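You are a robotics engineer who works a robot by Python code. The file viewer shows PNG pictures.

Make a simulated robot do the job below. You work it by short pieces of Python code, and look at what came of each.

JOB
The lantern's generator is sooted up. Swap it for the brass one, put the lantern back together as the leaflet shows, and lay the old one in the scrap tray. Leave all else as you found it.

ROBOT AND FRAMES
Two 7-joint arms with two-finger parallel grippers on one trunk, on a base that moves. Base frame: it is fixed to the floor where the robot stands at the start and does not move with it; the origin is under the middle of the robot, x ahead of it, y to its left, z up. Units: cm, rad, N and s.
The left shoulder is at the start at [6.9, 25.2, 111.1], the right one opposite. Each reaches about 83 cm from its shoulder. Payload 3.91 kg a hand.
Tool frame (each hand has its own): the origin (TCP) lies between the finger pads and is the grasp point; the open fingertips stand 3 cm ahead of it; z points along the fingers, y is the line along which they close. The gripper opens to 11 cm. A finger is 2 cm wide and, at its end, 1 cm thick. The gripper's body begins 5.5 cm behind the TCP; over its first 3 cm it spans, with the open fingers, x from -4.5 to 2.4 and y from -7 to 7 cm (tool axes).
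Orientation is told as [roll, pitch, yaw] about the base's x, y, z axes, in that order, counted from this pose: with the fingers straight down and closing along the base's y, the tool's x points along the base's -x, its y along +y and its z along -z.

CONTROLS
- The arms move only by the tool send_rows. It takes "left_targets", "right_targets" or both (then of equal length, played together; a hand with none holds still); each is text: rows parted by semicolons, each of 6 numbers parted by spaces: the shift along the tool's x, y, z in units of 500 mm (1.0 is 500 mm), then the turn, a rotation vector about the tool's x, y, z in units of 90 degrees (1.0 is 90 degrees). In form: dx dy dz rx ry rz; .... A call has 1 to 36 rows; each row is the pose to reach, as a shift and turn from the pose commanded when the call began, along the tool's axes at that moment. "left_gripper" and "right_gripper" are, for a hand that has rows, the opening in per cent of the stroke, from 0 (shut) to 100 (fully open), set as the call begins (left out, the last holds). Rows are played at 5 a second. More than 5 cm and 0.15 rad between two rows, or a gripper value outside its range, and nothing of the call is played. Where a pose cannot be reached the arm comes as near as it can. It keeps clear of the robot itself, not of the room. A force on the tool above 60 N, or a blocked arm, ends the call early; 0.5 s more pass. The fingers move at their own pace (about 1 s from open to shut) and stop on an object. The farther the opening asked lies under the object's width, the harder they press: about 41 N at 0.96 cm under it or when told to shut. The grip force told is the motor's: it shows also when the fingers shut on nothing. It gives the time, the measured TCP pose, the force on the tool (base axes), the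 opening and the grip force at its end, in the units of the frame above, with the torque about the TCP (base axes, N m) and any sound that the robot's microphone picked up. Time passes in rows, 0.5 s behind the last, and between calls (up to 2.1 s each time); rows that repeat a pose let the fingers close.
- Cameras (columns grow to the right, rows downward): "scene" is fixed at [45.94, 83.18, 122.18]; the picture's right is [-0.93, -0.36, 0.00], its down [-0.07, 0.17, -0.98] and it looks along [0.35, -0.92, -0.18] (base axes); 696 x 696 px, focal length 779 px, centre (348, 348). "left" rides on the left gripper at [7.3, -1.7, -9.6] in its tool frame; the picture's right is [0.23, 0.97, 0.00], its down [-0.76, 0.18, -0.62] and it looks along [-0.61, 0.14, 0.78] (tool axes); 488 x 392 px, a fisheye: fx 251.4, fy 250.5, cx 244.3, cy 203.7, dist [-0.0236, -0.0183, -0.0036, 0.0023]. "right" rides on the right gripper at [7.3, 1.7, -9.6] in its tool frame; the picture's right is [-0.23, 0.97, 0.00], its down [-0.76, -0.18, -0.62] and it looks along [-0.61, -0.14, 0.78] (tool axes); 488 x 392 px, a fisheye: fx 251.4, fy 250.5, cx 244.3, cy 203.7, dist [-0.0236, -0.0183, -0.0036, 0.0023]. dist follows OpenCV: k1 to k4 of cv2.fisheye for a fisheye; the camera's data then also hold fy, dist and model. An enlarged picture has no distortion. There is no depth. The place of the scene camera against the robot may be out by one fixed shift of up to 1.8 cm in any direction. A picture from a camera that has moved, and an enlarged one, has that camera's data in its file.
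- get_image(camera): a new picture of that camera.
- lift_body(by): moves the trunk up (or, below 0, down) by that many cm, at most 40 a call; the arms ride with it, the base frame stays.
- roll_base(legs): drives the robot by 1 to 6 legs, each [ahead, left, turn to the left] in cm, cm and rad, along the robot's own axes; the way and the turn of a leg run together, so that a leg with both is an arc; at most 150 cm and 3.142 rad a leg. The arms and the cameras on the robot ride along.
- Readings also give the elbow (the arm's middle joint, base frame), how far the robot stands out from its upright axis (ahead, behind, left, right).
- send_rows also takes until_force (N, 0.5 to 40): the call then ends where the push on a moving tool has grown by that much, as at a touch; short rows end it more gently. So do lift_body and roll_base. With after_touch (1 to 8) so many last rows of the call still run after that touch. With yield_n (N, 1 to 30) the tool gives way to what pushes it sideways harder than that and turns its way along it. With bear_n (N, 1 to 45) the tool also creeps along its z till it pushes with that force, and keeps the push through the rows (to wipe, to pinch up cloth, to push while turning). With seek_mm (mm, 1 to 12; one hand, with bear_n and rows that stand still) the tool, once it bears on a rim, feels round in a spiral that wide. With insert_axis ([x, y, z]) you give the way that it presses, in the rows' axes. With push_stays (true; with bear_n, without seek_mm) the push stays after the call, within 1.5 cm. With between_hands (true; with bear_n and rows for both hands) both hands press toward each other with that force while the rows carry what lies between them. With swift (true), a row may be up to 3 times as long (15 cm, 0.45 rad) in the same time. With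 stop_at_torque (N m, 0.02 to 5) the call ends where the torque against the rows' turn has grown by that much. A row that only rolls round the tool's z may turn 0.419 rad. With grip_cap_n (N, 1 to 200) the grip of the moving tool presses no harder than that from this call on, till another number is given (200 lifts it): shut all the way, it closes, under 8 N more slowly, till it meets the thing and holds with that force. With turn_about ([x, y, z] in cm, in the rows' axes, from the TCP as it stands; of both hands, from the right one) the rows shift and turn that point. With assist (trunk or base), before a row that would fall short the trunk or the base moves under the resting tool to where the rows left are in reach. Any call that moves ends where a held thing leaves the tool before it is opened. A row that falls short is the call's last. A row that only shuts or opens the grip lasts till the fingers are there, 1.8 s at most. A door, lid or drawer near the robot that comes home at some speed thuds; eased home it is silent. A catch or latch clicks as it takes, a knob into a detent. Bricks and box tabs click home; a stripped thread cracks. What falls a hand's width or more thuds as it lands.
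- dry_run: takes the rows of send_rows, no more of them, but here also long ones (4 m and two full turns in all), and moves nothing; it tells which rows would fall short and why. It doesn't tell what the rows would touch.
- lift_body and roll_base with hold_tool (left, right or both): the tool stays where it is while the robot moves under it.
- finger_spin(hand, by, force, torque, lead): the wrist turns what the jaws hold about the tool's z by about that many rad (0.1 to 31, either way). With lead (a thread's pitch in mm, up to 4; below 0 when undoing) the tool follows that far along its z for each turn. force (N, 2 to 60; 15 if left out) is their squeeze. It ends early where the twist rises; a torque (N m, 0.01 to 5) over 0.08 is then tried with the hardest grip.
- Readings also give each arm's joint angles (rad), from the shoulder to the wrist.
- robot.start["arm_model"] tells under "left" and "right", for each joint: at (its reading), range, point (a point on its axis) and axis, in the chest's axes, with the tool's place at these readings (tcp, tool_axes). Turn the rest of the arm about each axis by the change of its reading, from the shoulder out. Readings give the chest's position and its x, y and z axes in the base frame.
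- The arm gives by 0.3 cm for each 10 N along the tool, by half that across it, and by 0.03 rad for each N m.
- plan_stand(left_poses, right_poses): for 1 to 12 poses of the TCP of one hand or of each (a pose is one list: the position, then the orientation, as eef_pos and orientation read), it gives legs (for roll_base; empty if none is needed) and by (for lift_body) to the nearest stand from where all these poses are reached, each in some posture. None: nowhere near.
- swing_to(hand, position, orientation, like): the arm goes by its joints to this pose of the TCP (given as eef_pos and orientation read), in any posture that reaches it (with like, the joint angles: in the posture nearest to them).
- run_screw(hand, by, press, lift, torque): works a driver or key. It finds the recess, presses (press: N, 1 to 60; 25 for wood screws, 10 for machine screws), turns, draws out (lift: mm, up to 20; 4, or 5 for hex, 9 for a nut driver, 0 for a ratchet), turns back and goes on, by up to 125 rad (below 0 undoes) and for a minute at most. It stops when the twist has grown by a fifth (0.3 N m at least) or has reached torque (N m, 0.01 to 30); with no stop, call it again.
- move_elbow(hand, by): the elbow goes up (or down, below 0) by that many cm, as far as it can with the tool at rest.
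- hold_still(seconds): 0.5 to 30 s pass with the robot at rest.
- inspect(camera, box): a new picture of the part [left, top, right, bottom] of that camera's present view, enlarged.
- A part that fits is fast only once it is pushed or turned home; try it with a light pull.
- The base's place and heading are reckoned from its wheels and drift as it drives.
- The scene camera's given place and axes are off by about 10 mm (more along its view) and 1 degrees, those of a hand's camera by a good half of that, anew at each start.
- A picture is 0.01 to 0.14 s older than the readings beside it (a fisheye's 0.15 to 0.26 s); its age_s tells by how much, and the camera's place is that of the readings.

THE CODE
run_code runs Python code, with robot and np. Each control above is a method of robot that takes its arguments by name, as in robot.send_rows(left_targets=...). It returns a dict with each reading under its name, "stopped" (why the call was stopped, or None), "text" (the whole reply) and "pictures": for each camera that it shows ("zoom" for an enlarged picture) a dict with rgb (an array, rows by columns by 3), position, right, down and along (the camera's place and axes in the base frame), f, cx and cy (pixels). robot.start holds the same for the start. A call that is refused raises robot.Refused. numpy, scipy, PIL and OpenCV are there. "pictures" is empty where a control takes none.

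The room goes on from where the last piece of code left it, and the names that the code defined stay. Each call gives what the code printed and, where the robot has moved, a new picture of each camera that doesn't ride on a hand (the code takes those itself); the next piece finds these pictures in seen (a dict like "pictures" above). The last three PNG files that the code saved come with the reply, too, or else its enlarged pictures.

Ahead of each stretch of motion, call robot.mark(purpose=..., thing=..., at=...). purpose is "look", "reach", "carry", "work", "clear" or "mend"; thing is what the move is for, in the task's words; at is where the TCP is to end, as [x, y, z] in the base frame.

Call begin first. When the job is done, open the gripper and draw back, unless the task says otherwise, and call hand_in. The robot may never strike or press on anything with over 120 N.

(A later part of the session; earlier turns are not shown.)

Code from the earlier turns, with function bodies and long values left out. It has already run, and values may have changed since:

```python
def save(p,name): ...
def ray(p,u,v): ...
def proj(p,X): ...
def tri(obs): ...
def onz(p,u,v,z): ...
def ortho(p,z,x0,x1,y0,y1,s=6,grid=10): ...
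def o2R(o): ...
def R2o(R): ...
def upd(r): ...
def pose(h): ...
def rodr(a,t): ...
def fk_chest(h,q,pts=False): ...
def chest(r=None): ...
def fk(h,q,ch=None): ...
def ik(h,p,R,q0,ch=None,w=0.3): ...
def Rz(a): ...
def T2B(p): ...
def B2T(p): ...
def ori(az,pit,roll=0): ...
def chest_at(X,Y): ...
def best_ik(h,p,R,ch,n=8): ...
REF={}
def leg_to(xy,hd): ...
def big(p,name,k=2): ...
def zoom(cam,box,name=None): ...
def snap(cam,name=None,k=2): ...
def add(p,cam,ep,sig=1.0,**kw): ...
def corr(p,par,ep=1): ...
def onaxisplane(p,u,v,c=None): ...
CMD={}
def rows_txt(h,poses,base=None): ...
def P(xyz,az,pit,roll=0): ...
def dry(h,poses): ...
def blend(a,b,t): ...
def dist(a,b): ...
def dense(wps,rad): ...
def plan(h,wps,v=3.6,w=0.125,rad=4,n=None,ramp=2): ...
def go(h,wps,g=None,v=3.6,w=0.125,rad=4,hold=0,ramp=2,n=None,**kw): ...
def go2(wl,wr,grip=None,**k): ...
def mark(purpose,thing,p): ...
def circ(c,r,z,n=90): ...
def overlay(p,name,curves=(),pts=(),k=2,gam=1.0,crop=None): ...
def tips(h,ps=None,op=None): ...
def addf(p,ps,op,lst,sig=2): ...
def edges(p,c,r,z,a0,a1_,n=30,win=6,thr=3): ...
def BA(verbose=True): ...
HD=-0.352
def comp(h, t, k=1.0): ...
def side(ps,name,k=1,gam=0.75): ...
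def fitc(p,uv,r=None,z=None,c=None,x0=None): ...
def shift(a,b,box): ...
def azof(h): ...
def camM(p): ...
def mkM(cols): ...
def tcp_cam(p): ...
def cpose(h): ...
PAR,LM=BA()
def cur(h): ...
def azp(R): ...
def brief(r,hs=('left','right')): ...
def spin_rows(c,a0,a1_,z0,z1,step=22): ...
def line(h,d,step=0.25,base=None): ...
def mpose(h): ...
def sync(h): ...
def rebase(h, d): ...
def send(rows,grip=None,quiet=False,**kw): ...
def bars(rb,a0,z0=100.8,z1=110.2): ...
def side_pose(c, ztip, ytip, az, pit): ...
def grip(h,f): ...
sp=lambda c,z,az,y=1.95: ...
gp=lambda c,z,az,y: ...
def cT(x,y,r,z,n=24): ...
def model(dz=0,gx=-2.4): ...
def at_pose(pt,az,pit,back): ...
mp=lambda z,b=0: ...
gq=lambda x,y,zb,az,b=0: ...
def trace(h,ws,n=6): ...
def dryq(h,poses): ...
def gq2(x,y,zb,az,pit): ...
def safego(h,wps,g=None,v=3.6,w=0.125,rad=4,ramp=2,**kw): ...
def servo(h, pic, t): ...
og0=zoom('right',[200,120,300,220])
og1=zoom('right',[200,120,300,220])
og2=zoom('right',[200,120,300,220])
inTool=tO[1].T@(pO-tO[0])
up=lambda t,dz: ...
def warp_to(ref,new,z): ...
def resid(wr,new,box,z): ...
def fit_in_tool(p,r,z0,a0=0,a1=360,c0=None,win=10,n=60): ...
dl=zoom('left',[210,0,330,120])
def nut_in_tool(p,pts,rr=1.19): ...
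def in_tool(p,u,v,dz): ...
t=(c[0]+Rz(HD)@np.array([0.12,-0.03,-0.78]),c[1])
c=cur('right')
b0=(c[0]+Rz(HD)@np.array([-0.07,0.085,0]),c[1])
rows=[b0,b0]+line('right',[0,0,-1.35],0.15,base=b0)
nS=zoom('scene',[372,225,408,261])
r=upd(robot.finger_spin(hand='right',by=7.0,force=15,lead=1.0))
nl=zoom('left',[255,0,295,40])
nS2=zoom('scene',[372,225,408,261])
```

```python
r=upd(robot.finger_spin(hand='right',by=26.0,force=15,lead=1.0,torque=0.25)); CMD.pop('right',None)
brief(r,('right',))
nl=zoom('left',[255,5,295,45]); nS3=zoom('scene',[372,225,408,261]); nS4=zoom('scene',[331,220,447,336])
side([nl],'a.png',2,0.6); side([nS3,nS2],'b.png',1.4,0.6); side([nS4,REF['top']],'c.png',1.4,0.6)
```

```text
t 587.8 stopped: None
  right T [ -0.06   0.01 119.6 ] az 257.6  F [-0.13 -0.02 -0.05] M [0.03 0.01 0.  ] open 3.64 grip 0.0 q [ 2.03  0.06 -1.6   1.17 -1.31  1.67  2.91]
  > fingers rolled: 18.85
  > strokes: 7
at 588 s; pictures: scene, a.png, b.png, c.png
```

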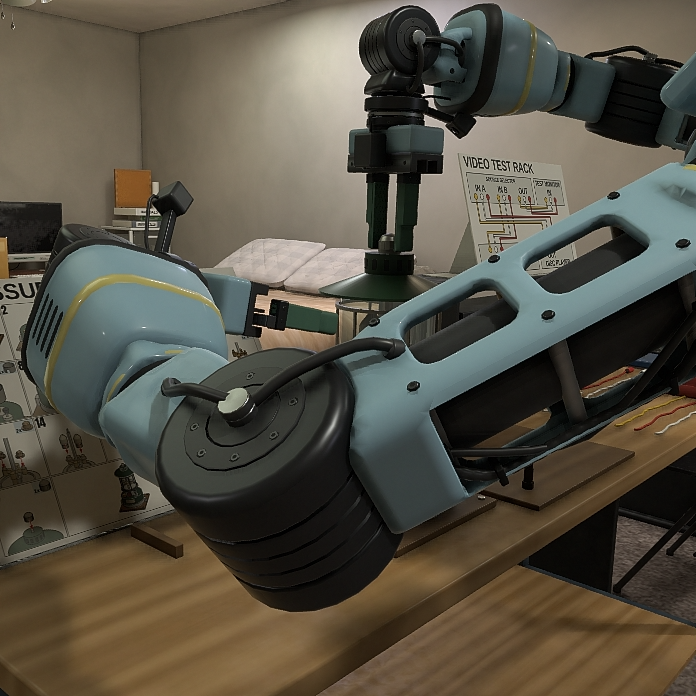

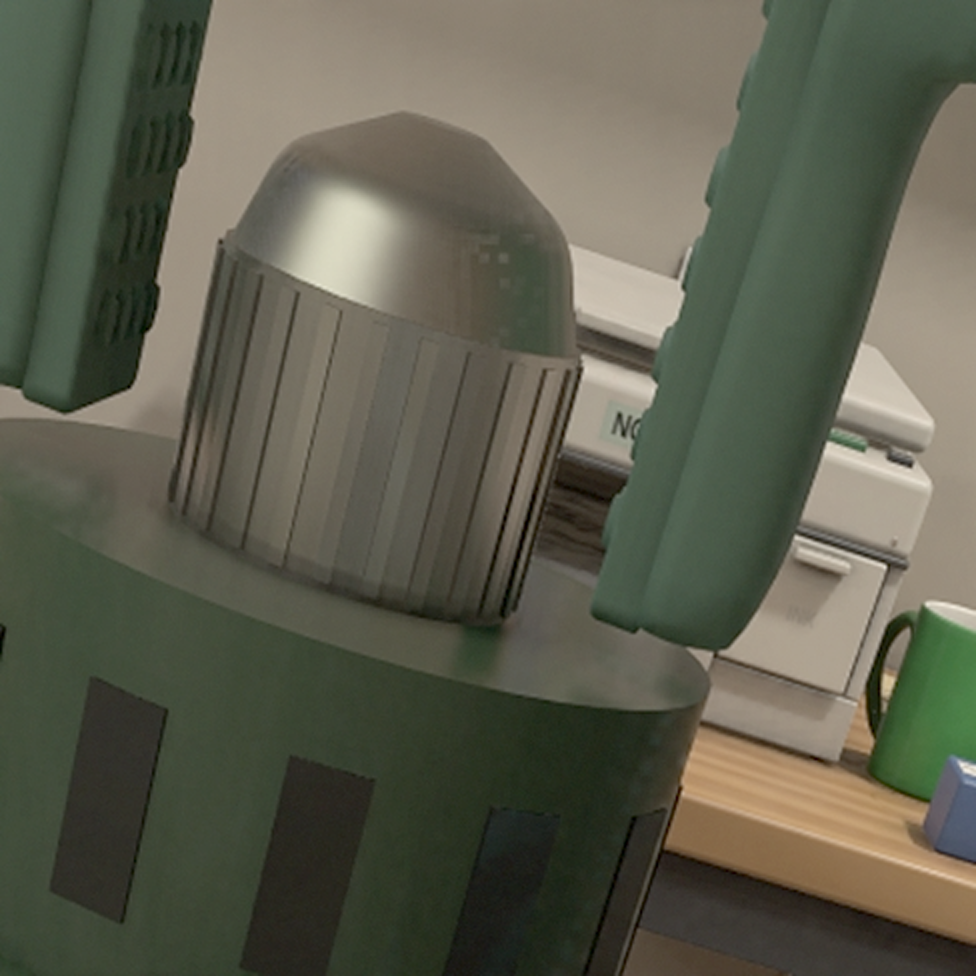

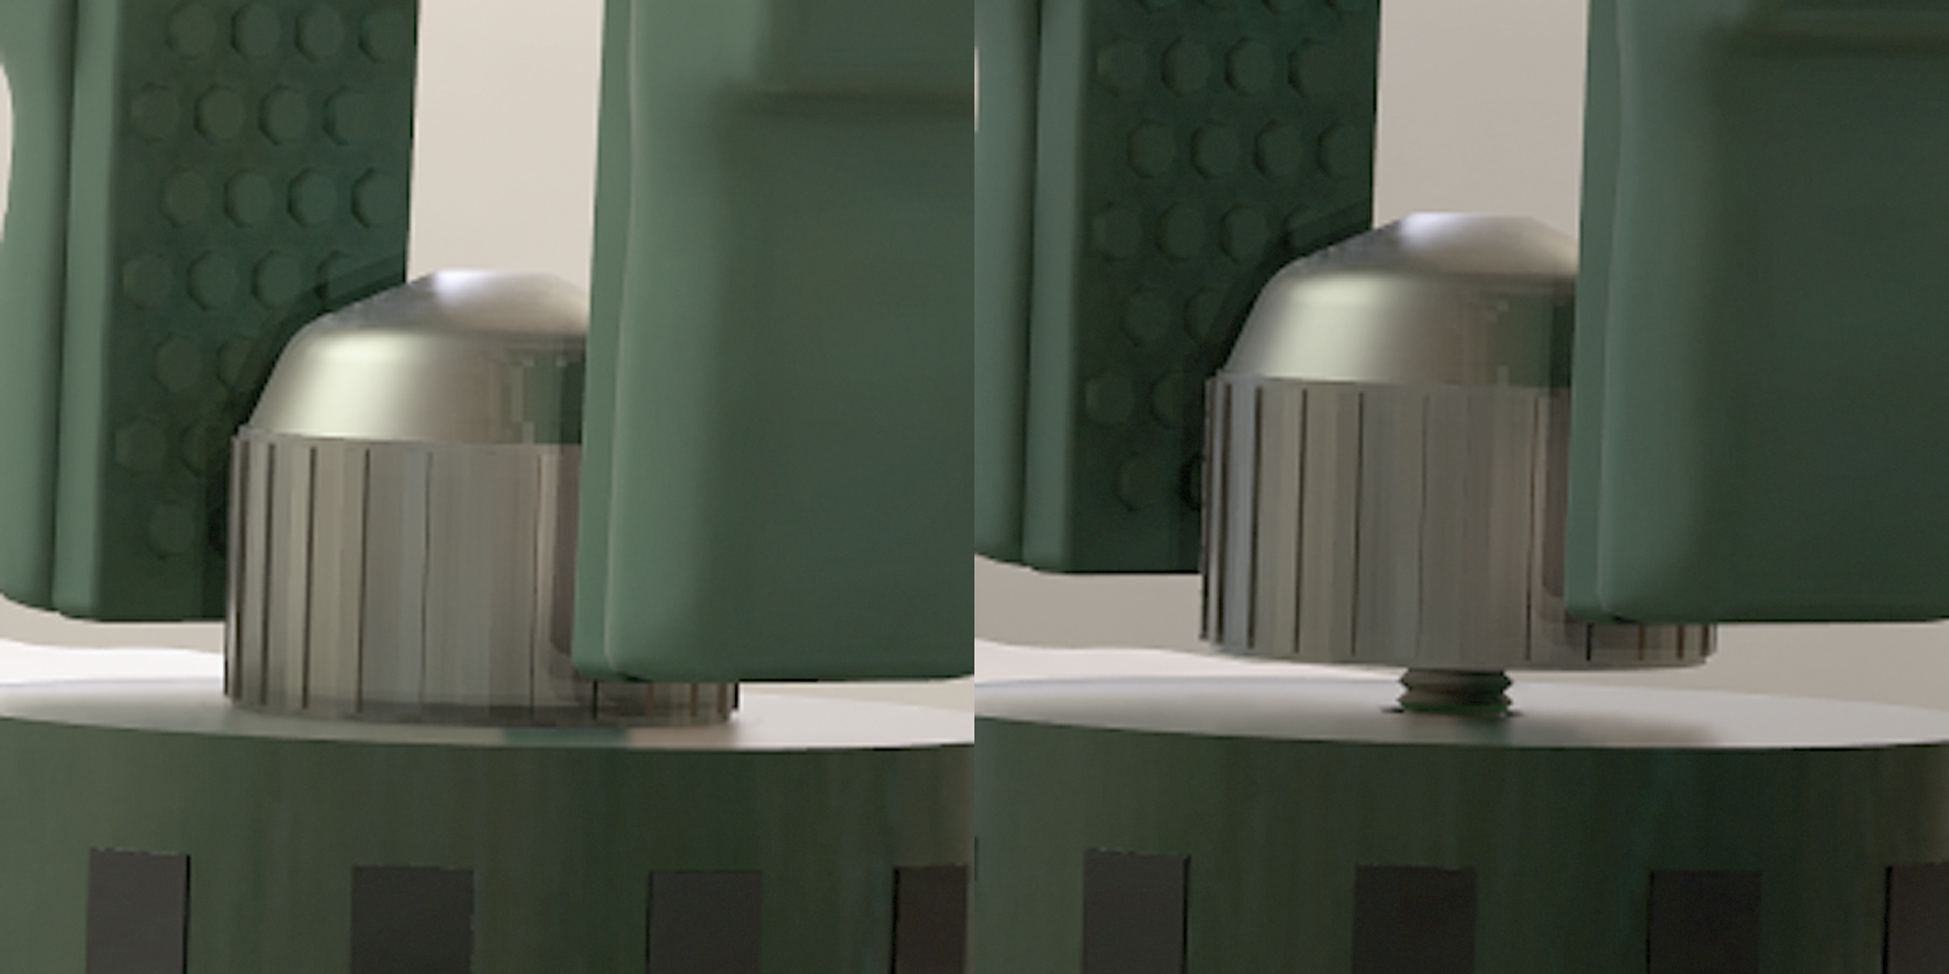

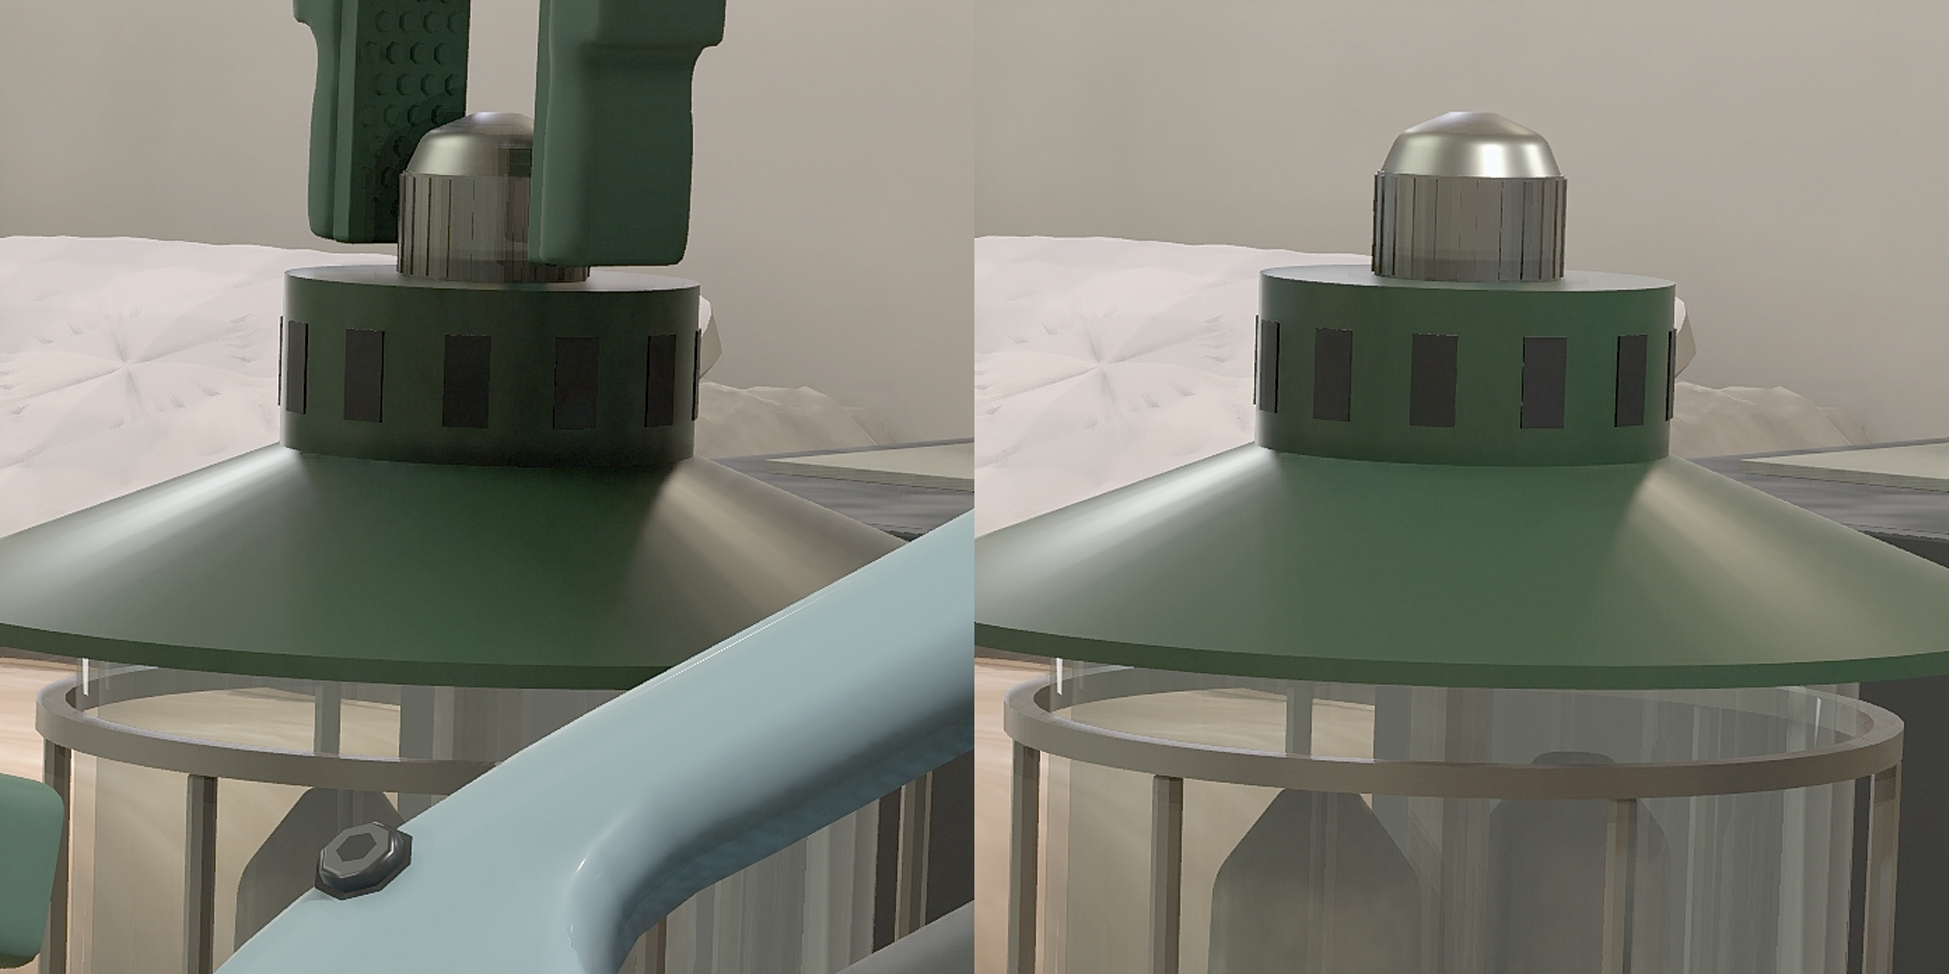

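```python
print(r['text'][-700:])
r=upd(robot.finger_spin(hand='right',by=4.0,force=15,lead=1.0,torque=0.25)); CMD.pop('right',None)
brief(r,('right',))
nS5=zoom('scene',[372,225,408,261]); nS6=zoom('scene',[331,220,447,336])
side([nS5,nS3],'b.png',1.4,0.6); side([nS6,REF['top']],'c.png',1.4,0.6)
```

```text
-0.557, 1.48, 2.222, -1.316, 1.92]
left_elbow: [60.41, 52.12, 108.54]
right_eef_pos: [72.17, -0.43, 119.62]
right_orientation: [-0.013, -0.006, 1.003]
right_contact_force: [0.7, -0.5, -0.2]
right_mean force: [-0.13, 0.03, -0.05]
right_wrist_torque: [0.03, 0.0, 0.0]
right_opening: 3.64
right_grasp_force: 0.0
right_joint angles: [2.03, 0.063, -1.599, 1.169, -1.311, 1.667, 2.908]
right_elbow: [48.1, -19.6, 134.49]
trunk travel left (down, up): [-50.4, 1.0]
robot x, y, heading: [25.23, 14.73, -0.343]
stands out: [56.5, 28.0, 54.8, 31.5]
chest position: [24.32, 14.98, 125.48]
chest axes: [[0.9274, -0.3349, -0.1665], [0.3397, 0.9405, 0.0], [0.1566, -0.0565, 0.986]]
fingers rolled: 18.85
strokes: 7
t 614.9 stopped: None
  right T [  0.08   0.05 119.52] az 29.0  F [ 0.05 -0.14  0.03] M [ 0.01 -0.02  0.02] open 3.85 grip 0.0 q [ 1.95  0.06 -1.46  1.16 -1.43  1.75  0.63]
  > fingers rolled: 3.997
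  > strokes: 3
at 615 s; pictures: scene, b.png, c.png
```

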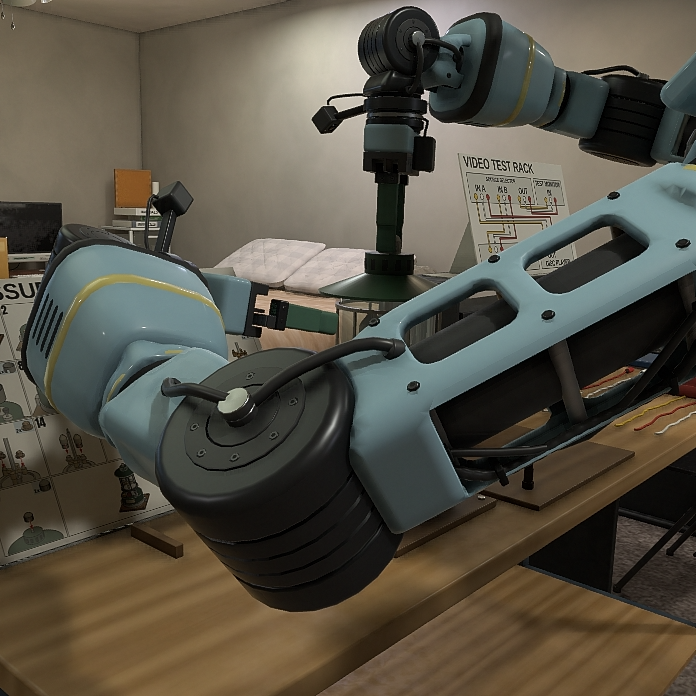

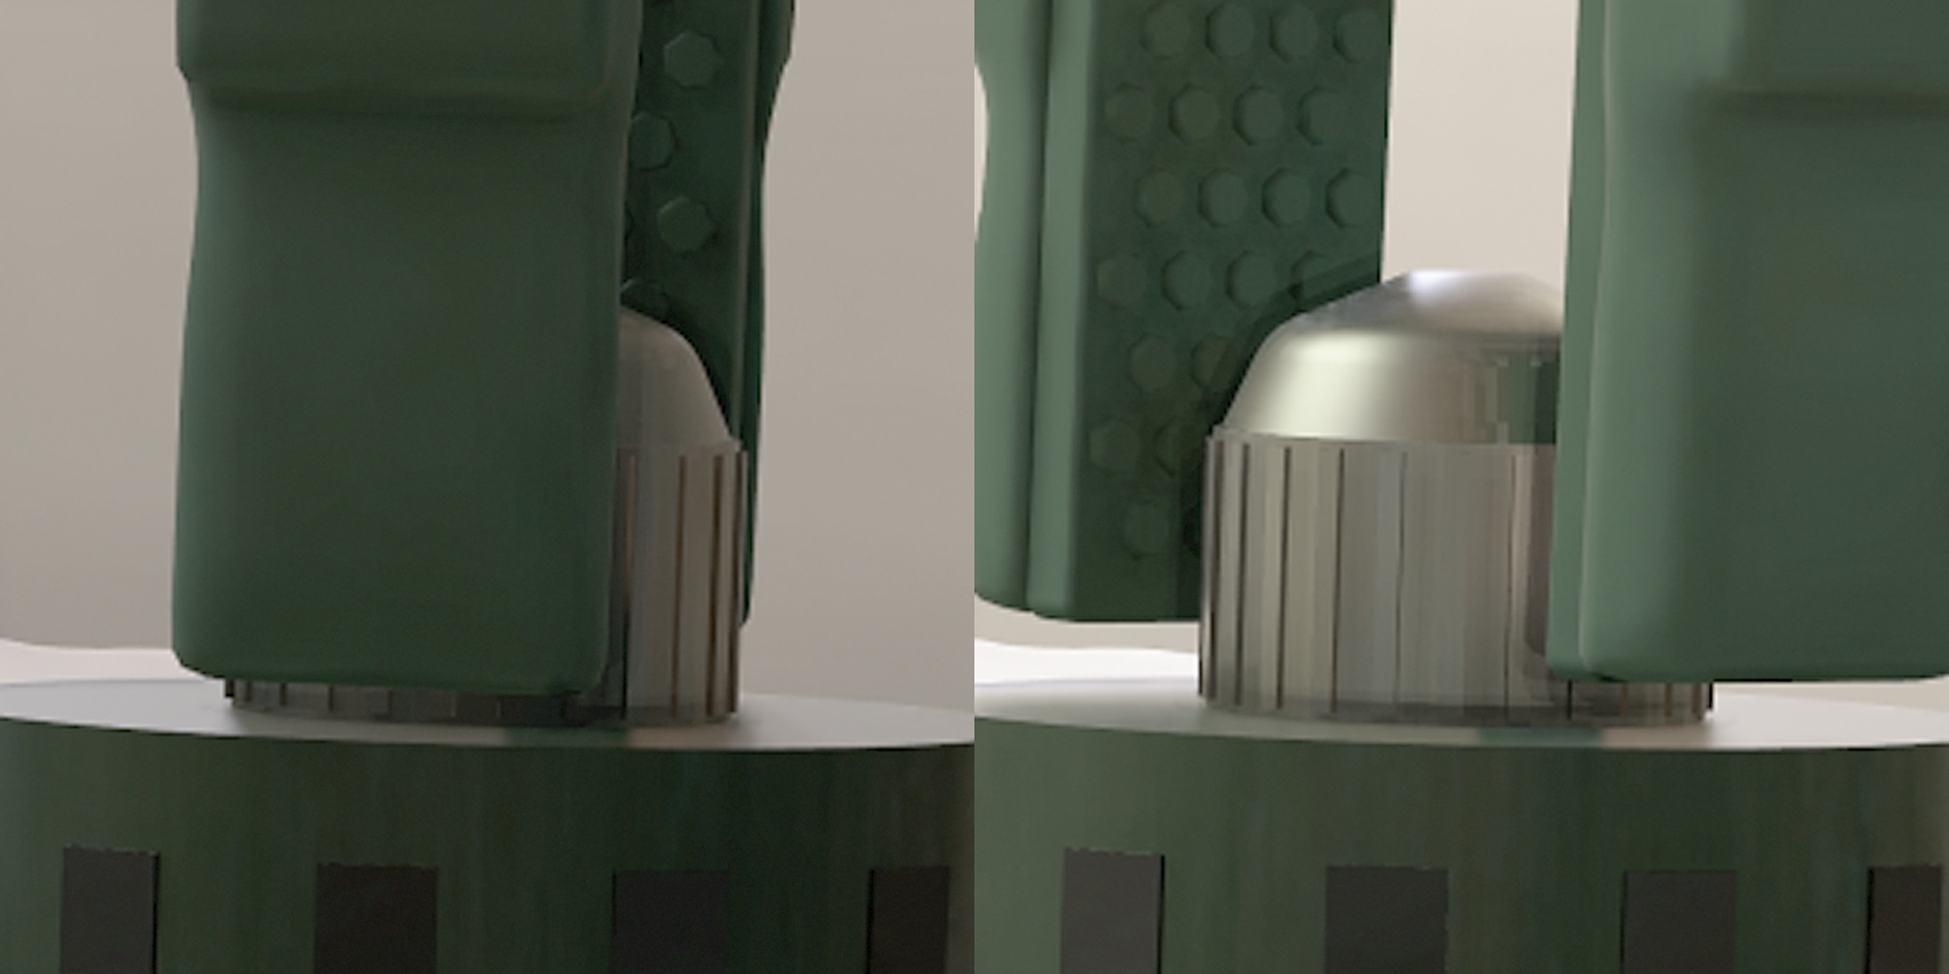

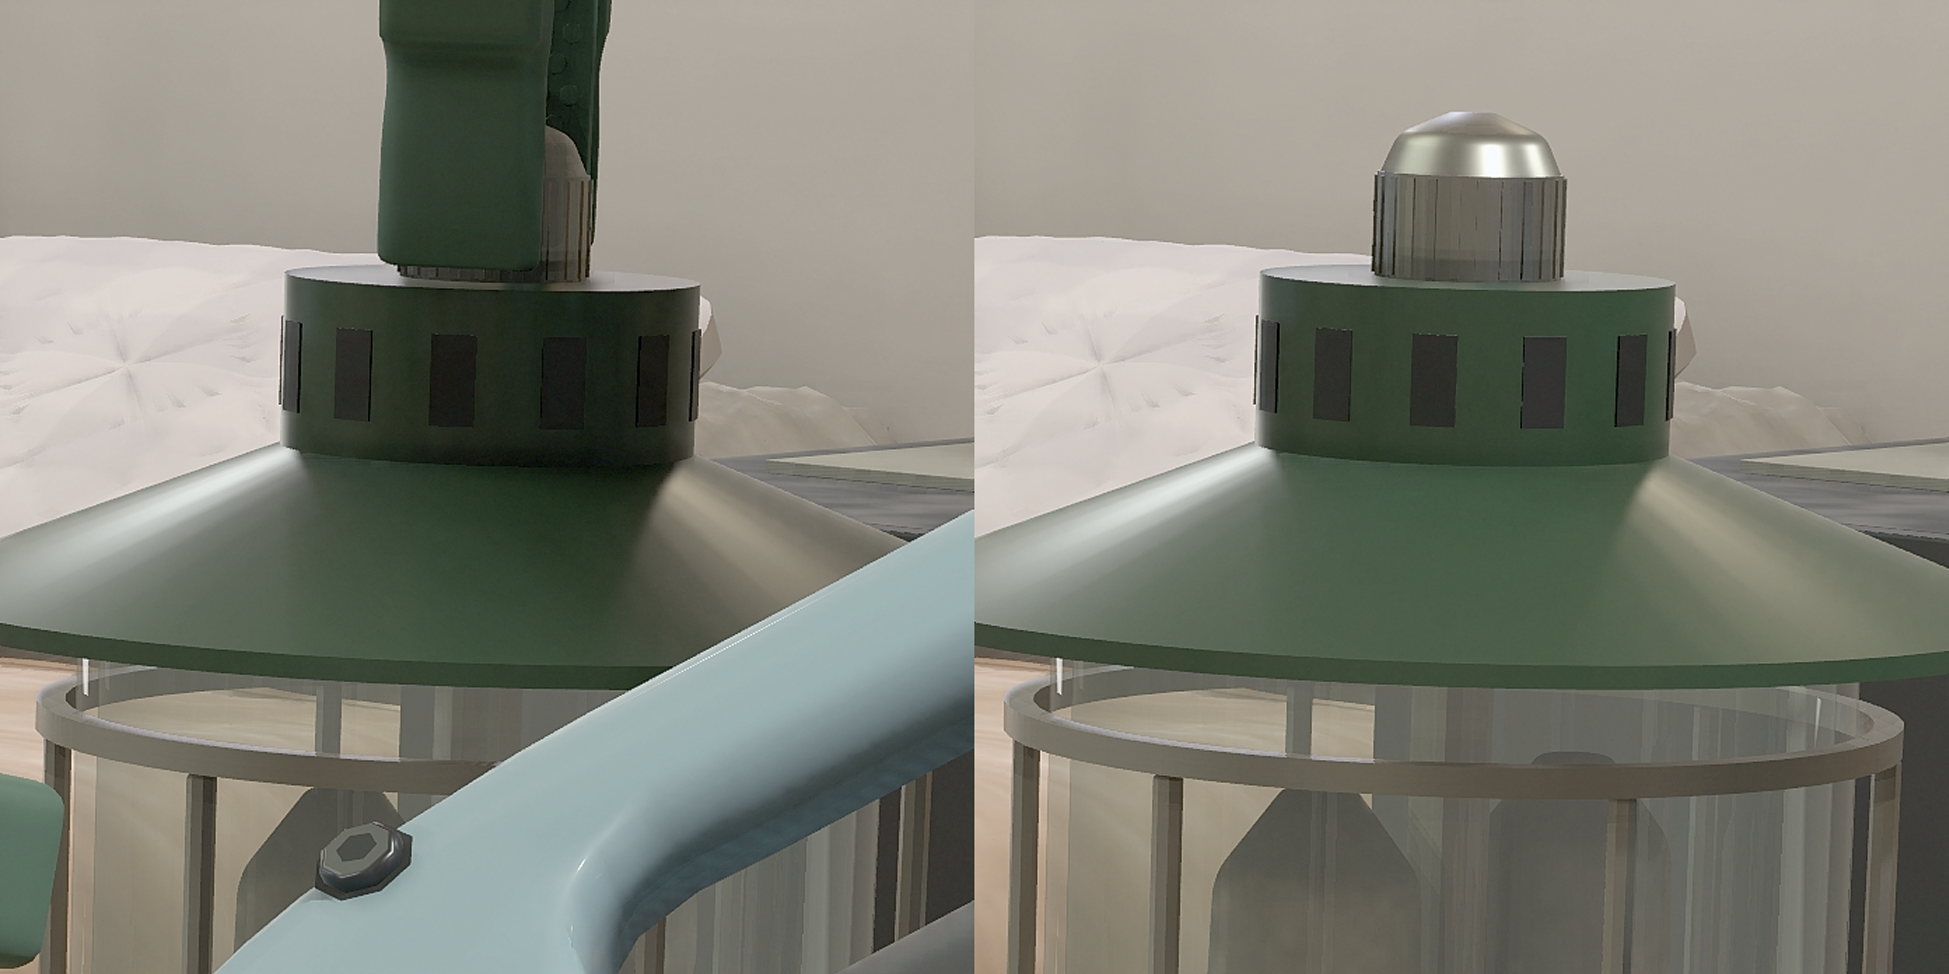

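```python
sync('right')
r=grip('right',35)
c=cur('right')
rows=[(c[0],c[1]@Rz(0.03*(i+1))) for i in range(24)]
r=send({'right':rows},stop_at_torque=0.25)
nl=zoom('left',[255,5,295,45]); nS7=zoom('scene',[372,225,408,261])
side([nS7,nS5],'b.png',1.4,0.6); side([nl],'a.png',2,0.6)
```

```text
t 615.8 stopped: None
  right T [  0.09   0.04 119.52] az 29.0 err [-0.01  0.02 -0.01] [ 1. -1.  0.] F [-0.32 -0.15 -0.06] M [ 0.03  0.01 -0.01] open 2.41 grip 32.7 q [ 1.95  0.06 -1.46  1.16 -1.43  1.75  0.63]
t 622.1 stopped: None
  right T [ -0.     0.1  119.47] az 348.3 err [-0.1   0.08 -0.06] [ 1. -3.  9.] F [-2.27 -1.37 -0.5 ] M [-0.03  0.02  0.24] open 2.31 grip 27.6 q [ 1.96  0.06 -1.49  1.16 -1.41  1.74  1.34]
at 622 s; pictures: scene, b.png, a.png
```

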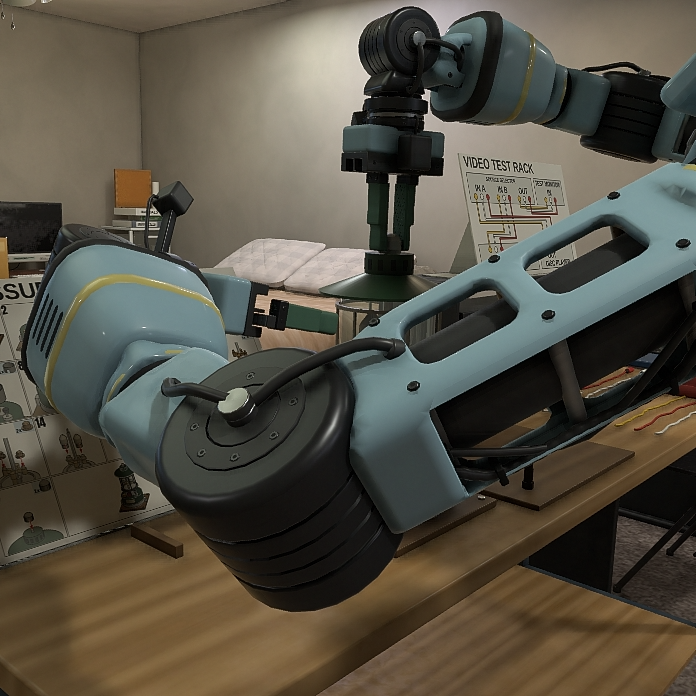

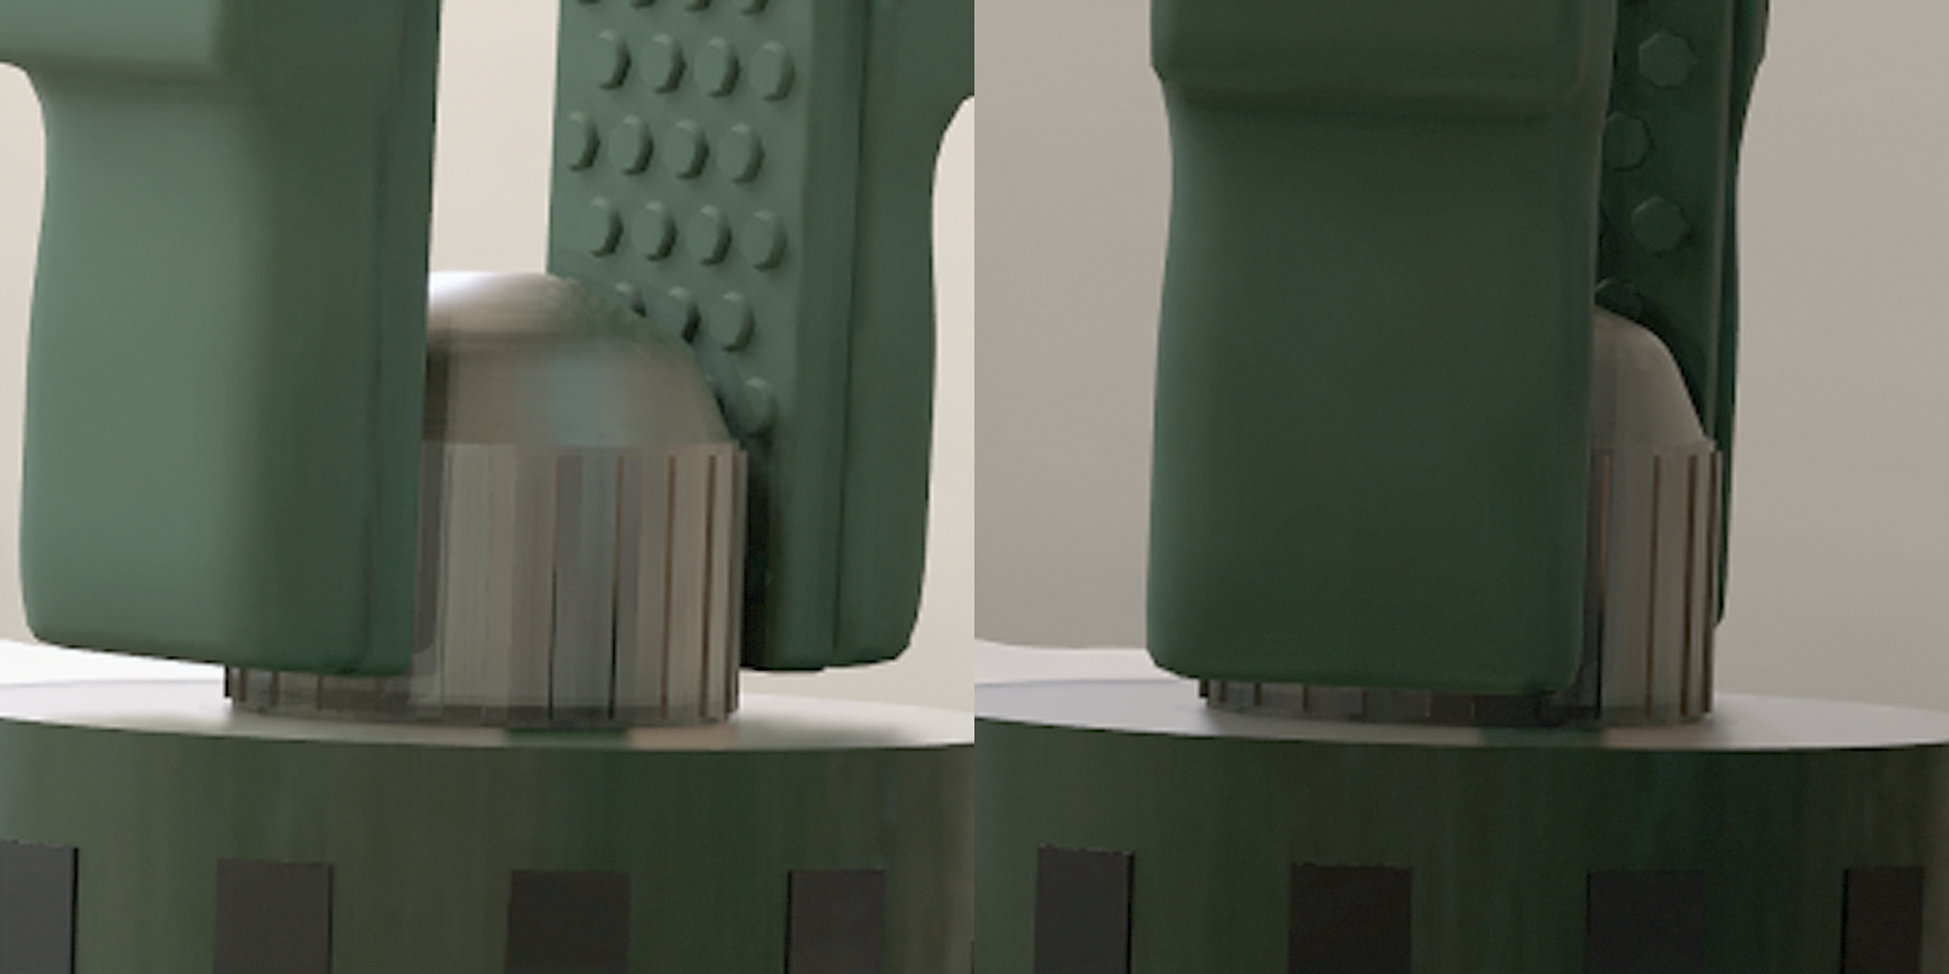

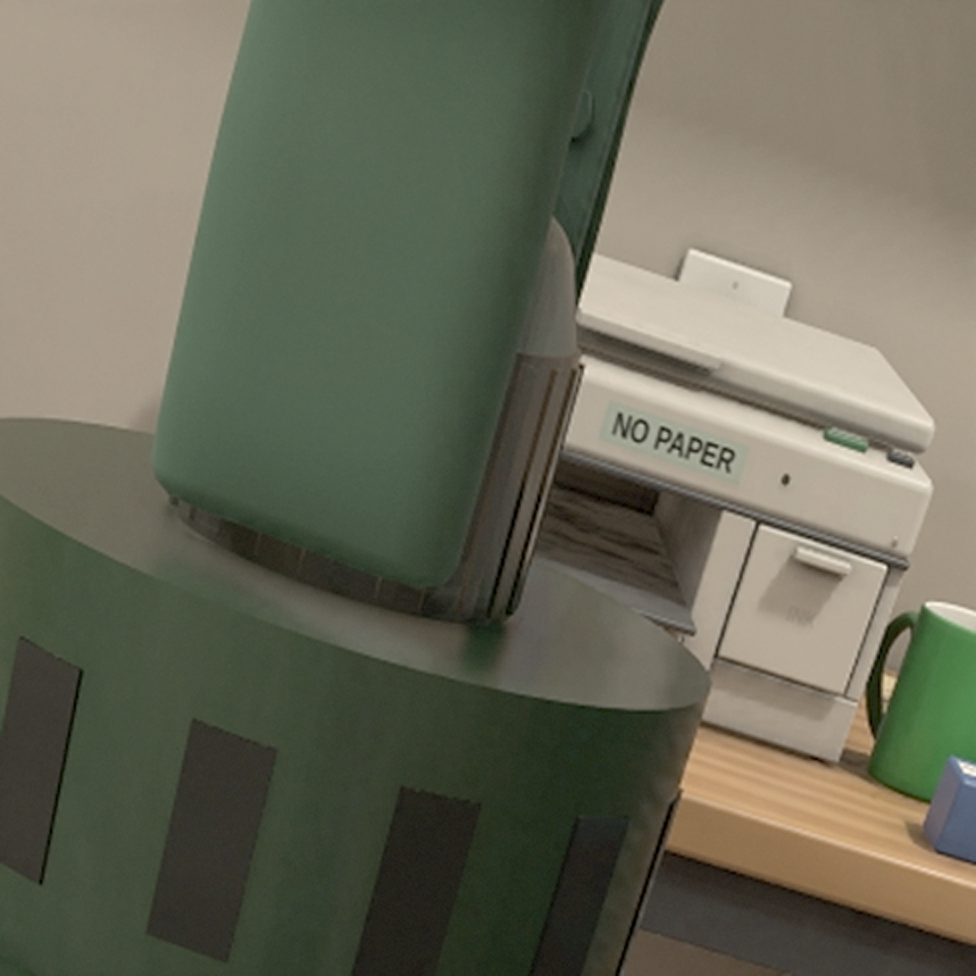

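```python
mark('clear','top nut',P([0,0,126],-12,90))
r=send({'right':[cur('right')]},{'right':4.2})
t1=zoom('scene',[580,340,696,456]); t2=zoom('left',[215,20,315,120])
side([t1],'a.png',1.4,0.7); side([t2,dl],'b.png',2,0.7)
print(robot.start['left_eef_pos'],robot.start['left_orientation'],robot.start['right_eef_pos'],robot.start['right_orientation'],robot.start['stands out'])
for nm in ['OLDG','OLDSET','OLD24']:
    t=globals()[nm]; print(nm,B2T(t[0]),azp(t[1]),np.round(t[1][:,2]@Rz(HD),3))
```

```text
t 622.7 stopped: None
  right T [ -0.01  -0.11 119.55] az 347.8 err [-0.11 -0.13  0.01] [ 2. -3.  1.] F [-0.6  -0.25 -0.43] M [ 0.02 -0.    0.03] open 4.18 grip 0.1 q [ 1.96  0.06 -1.49  1.17 -1.41  1.73  1.35]
[34.02, 13.45, 114.05] [-0.001, 0.001, 0.002] [26.55, -13.58, 114.69] [0.0, 0.0, 0.0] [44.1, 30.0, 50.0, 46.4]
OLDG [ -4.03  -0.41 103.18] 14.999999999999998 [ 0.81  0.22 -0.55]
OLDSET [-11.51 -17.94  90.38] 54.99999999999999 [ 0.48  0.69 -0.55]
OLD24 [ -4.03  -0.41 105.58] 14.999999999999998 [ 0.81  0.22 -0.55]
at 623 s; pictures: scene, a.png, b.png
```

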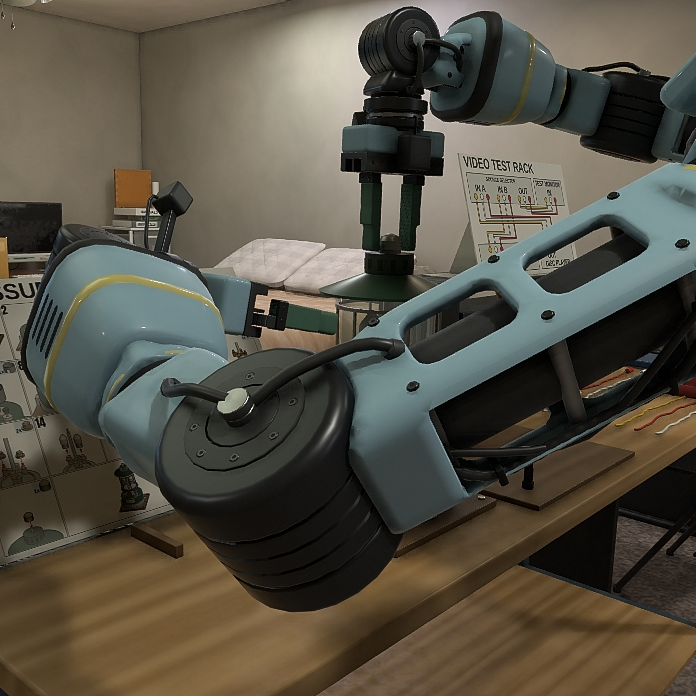

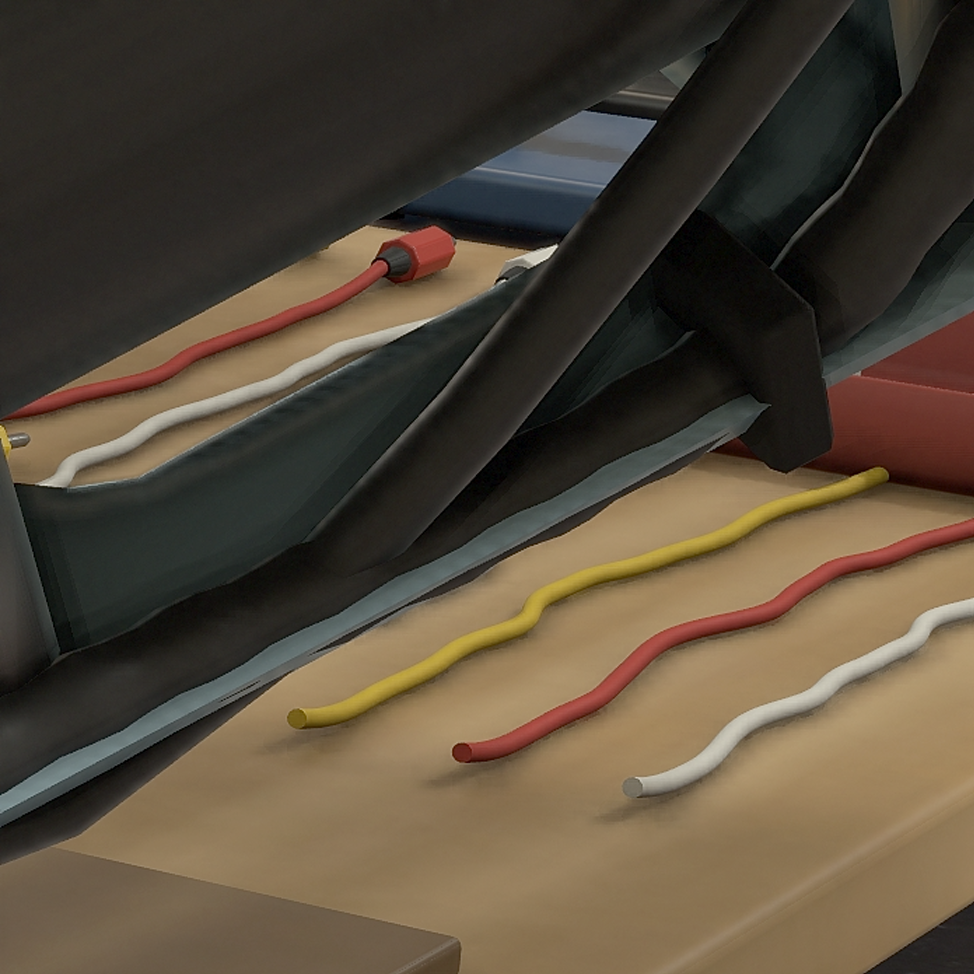

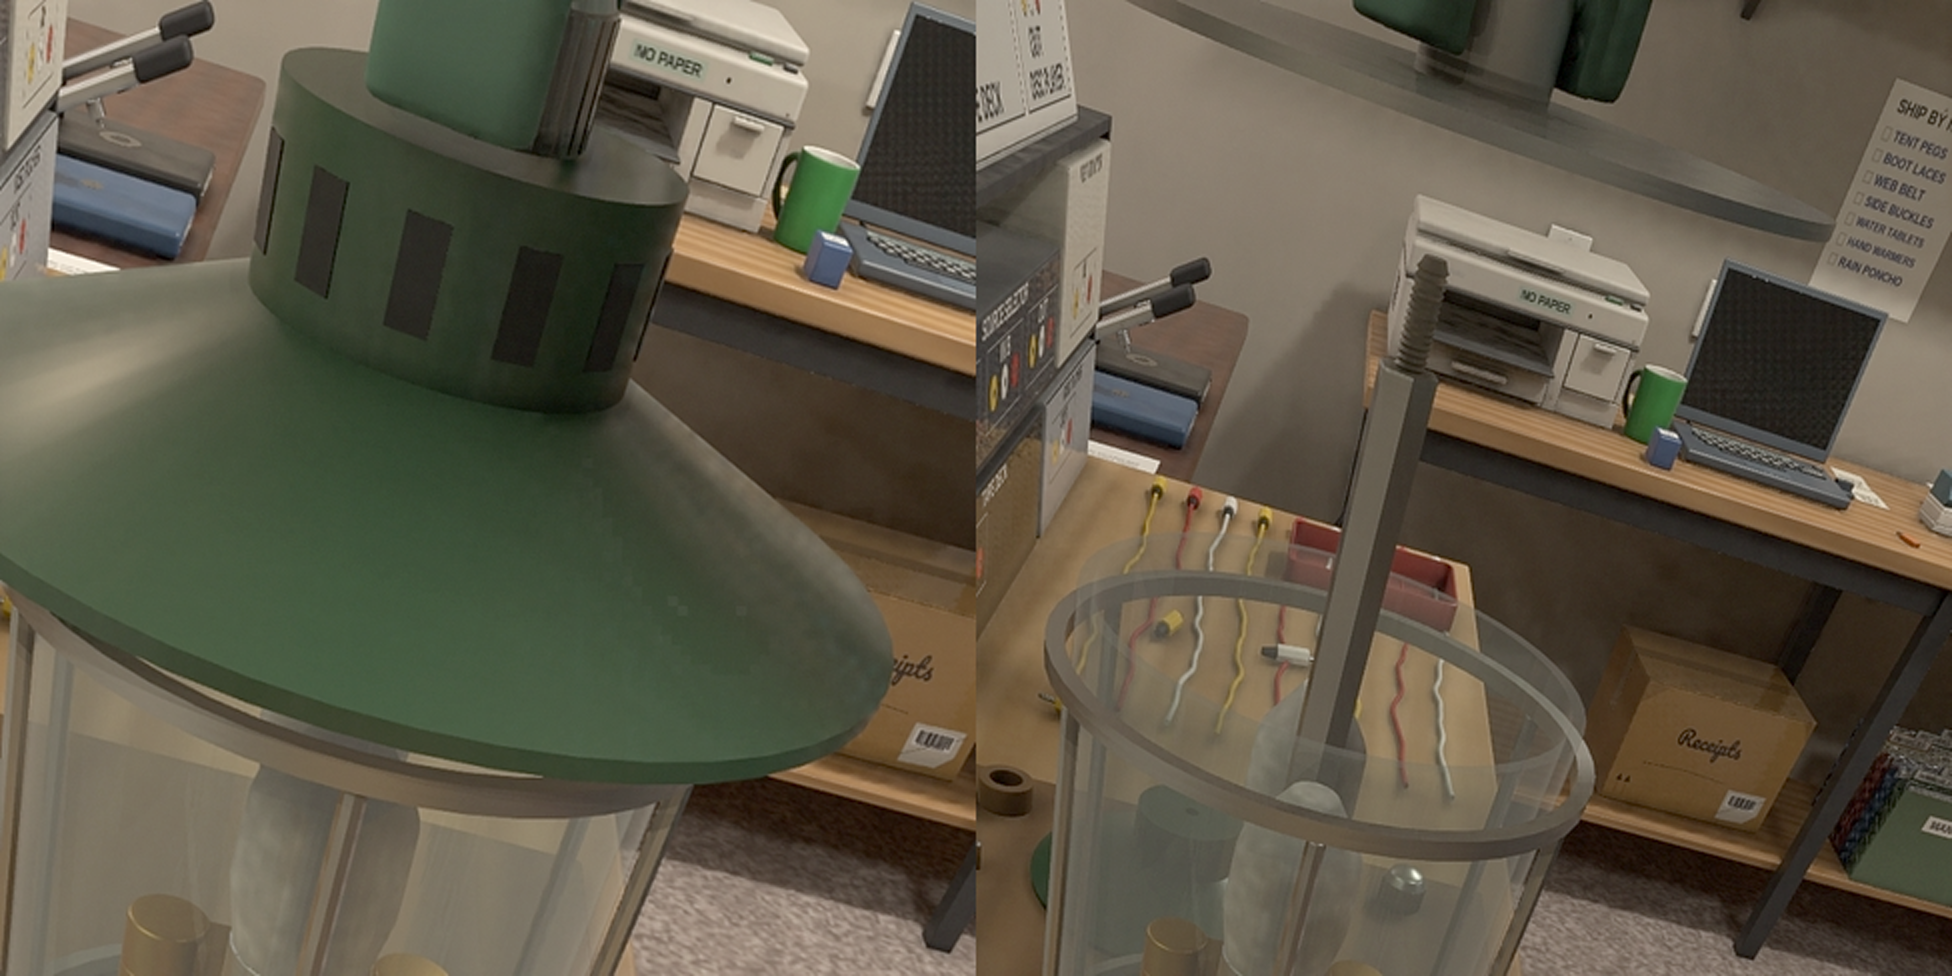

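```python
q=corr(dl,PAR)
for nm,(u,v),z in [('near bot L',(309,590),86.2),('near bot R',(474,632),86.2),('far top L',(316,520),89.2),('far top R',(480,563),89.2),('near top L',(310,552),89.2),('near top R',(479,600),89.2),('table corner',(493,565),86.2)]:
    print(nm,B2T(onz(q,u/2,v/2,z)))
print(B2T([25.23,14.73,0]))
for nm in ['og0','og1','og2']:
    p=globals()[nm]; print(nm,np.asarray(p['rgb']).shape,p.get('cam'),B2T(p['tcp'][0]) if 'tcp' in p else None,p.get('f'))
side([og0,og1,og2],'a.png',1.35,0.6)
print(inTool)
```

```text
near bot L [  0.48 -86.77  86.2 ]
near bot R [-14.25 -87.88  86.2 ]
far top L [  0.96 -94.35  89.2 ]
far top R [-14.06 -95.67  89.2 ]
near top L [  1.01 -85.57  89.2 ]
near top R [-13.57 -85.67  89.2 ]
table corner [ -16.96 -108.14   86.2 ]
[-49.32  -2.04   0.  ]
og0 (488, 488, 3) right [ -3.94  -0.39 103.27] 1156.8
og1 (488, 488, 3) right [ -3.94  -0.54 105.52] 1156.8
og2 (488, 488, 3) right [-11.48 -17.97  90.29] 1156.8
[0.85 0.01 1.45]
at 623 s; pictures: a.png
```

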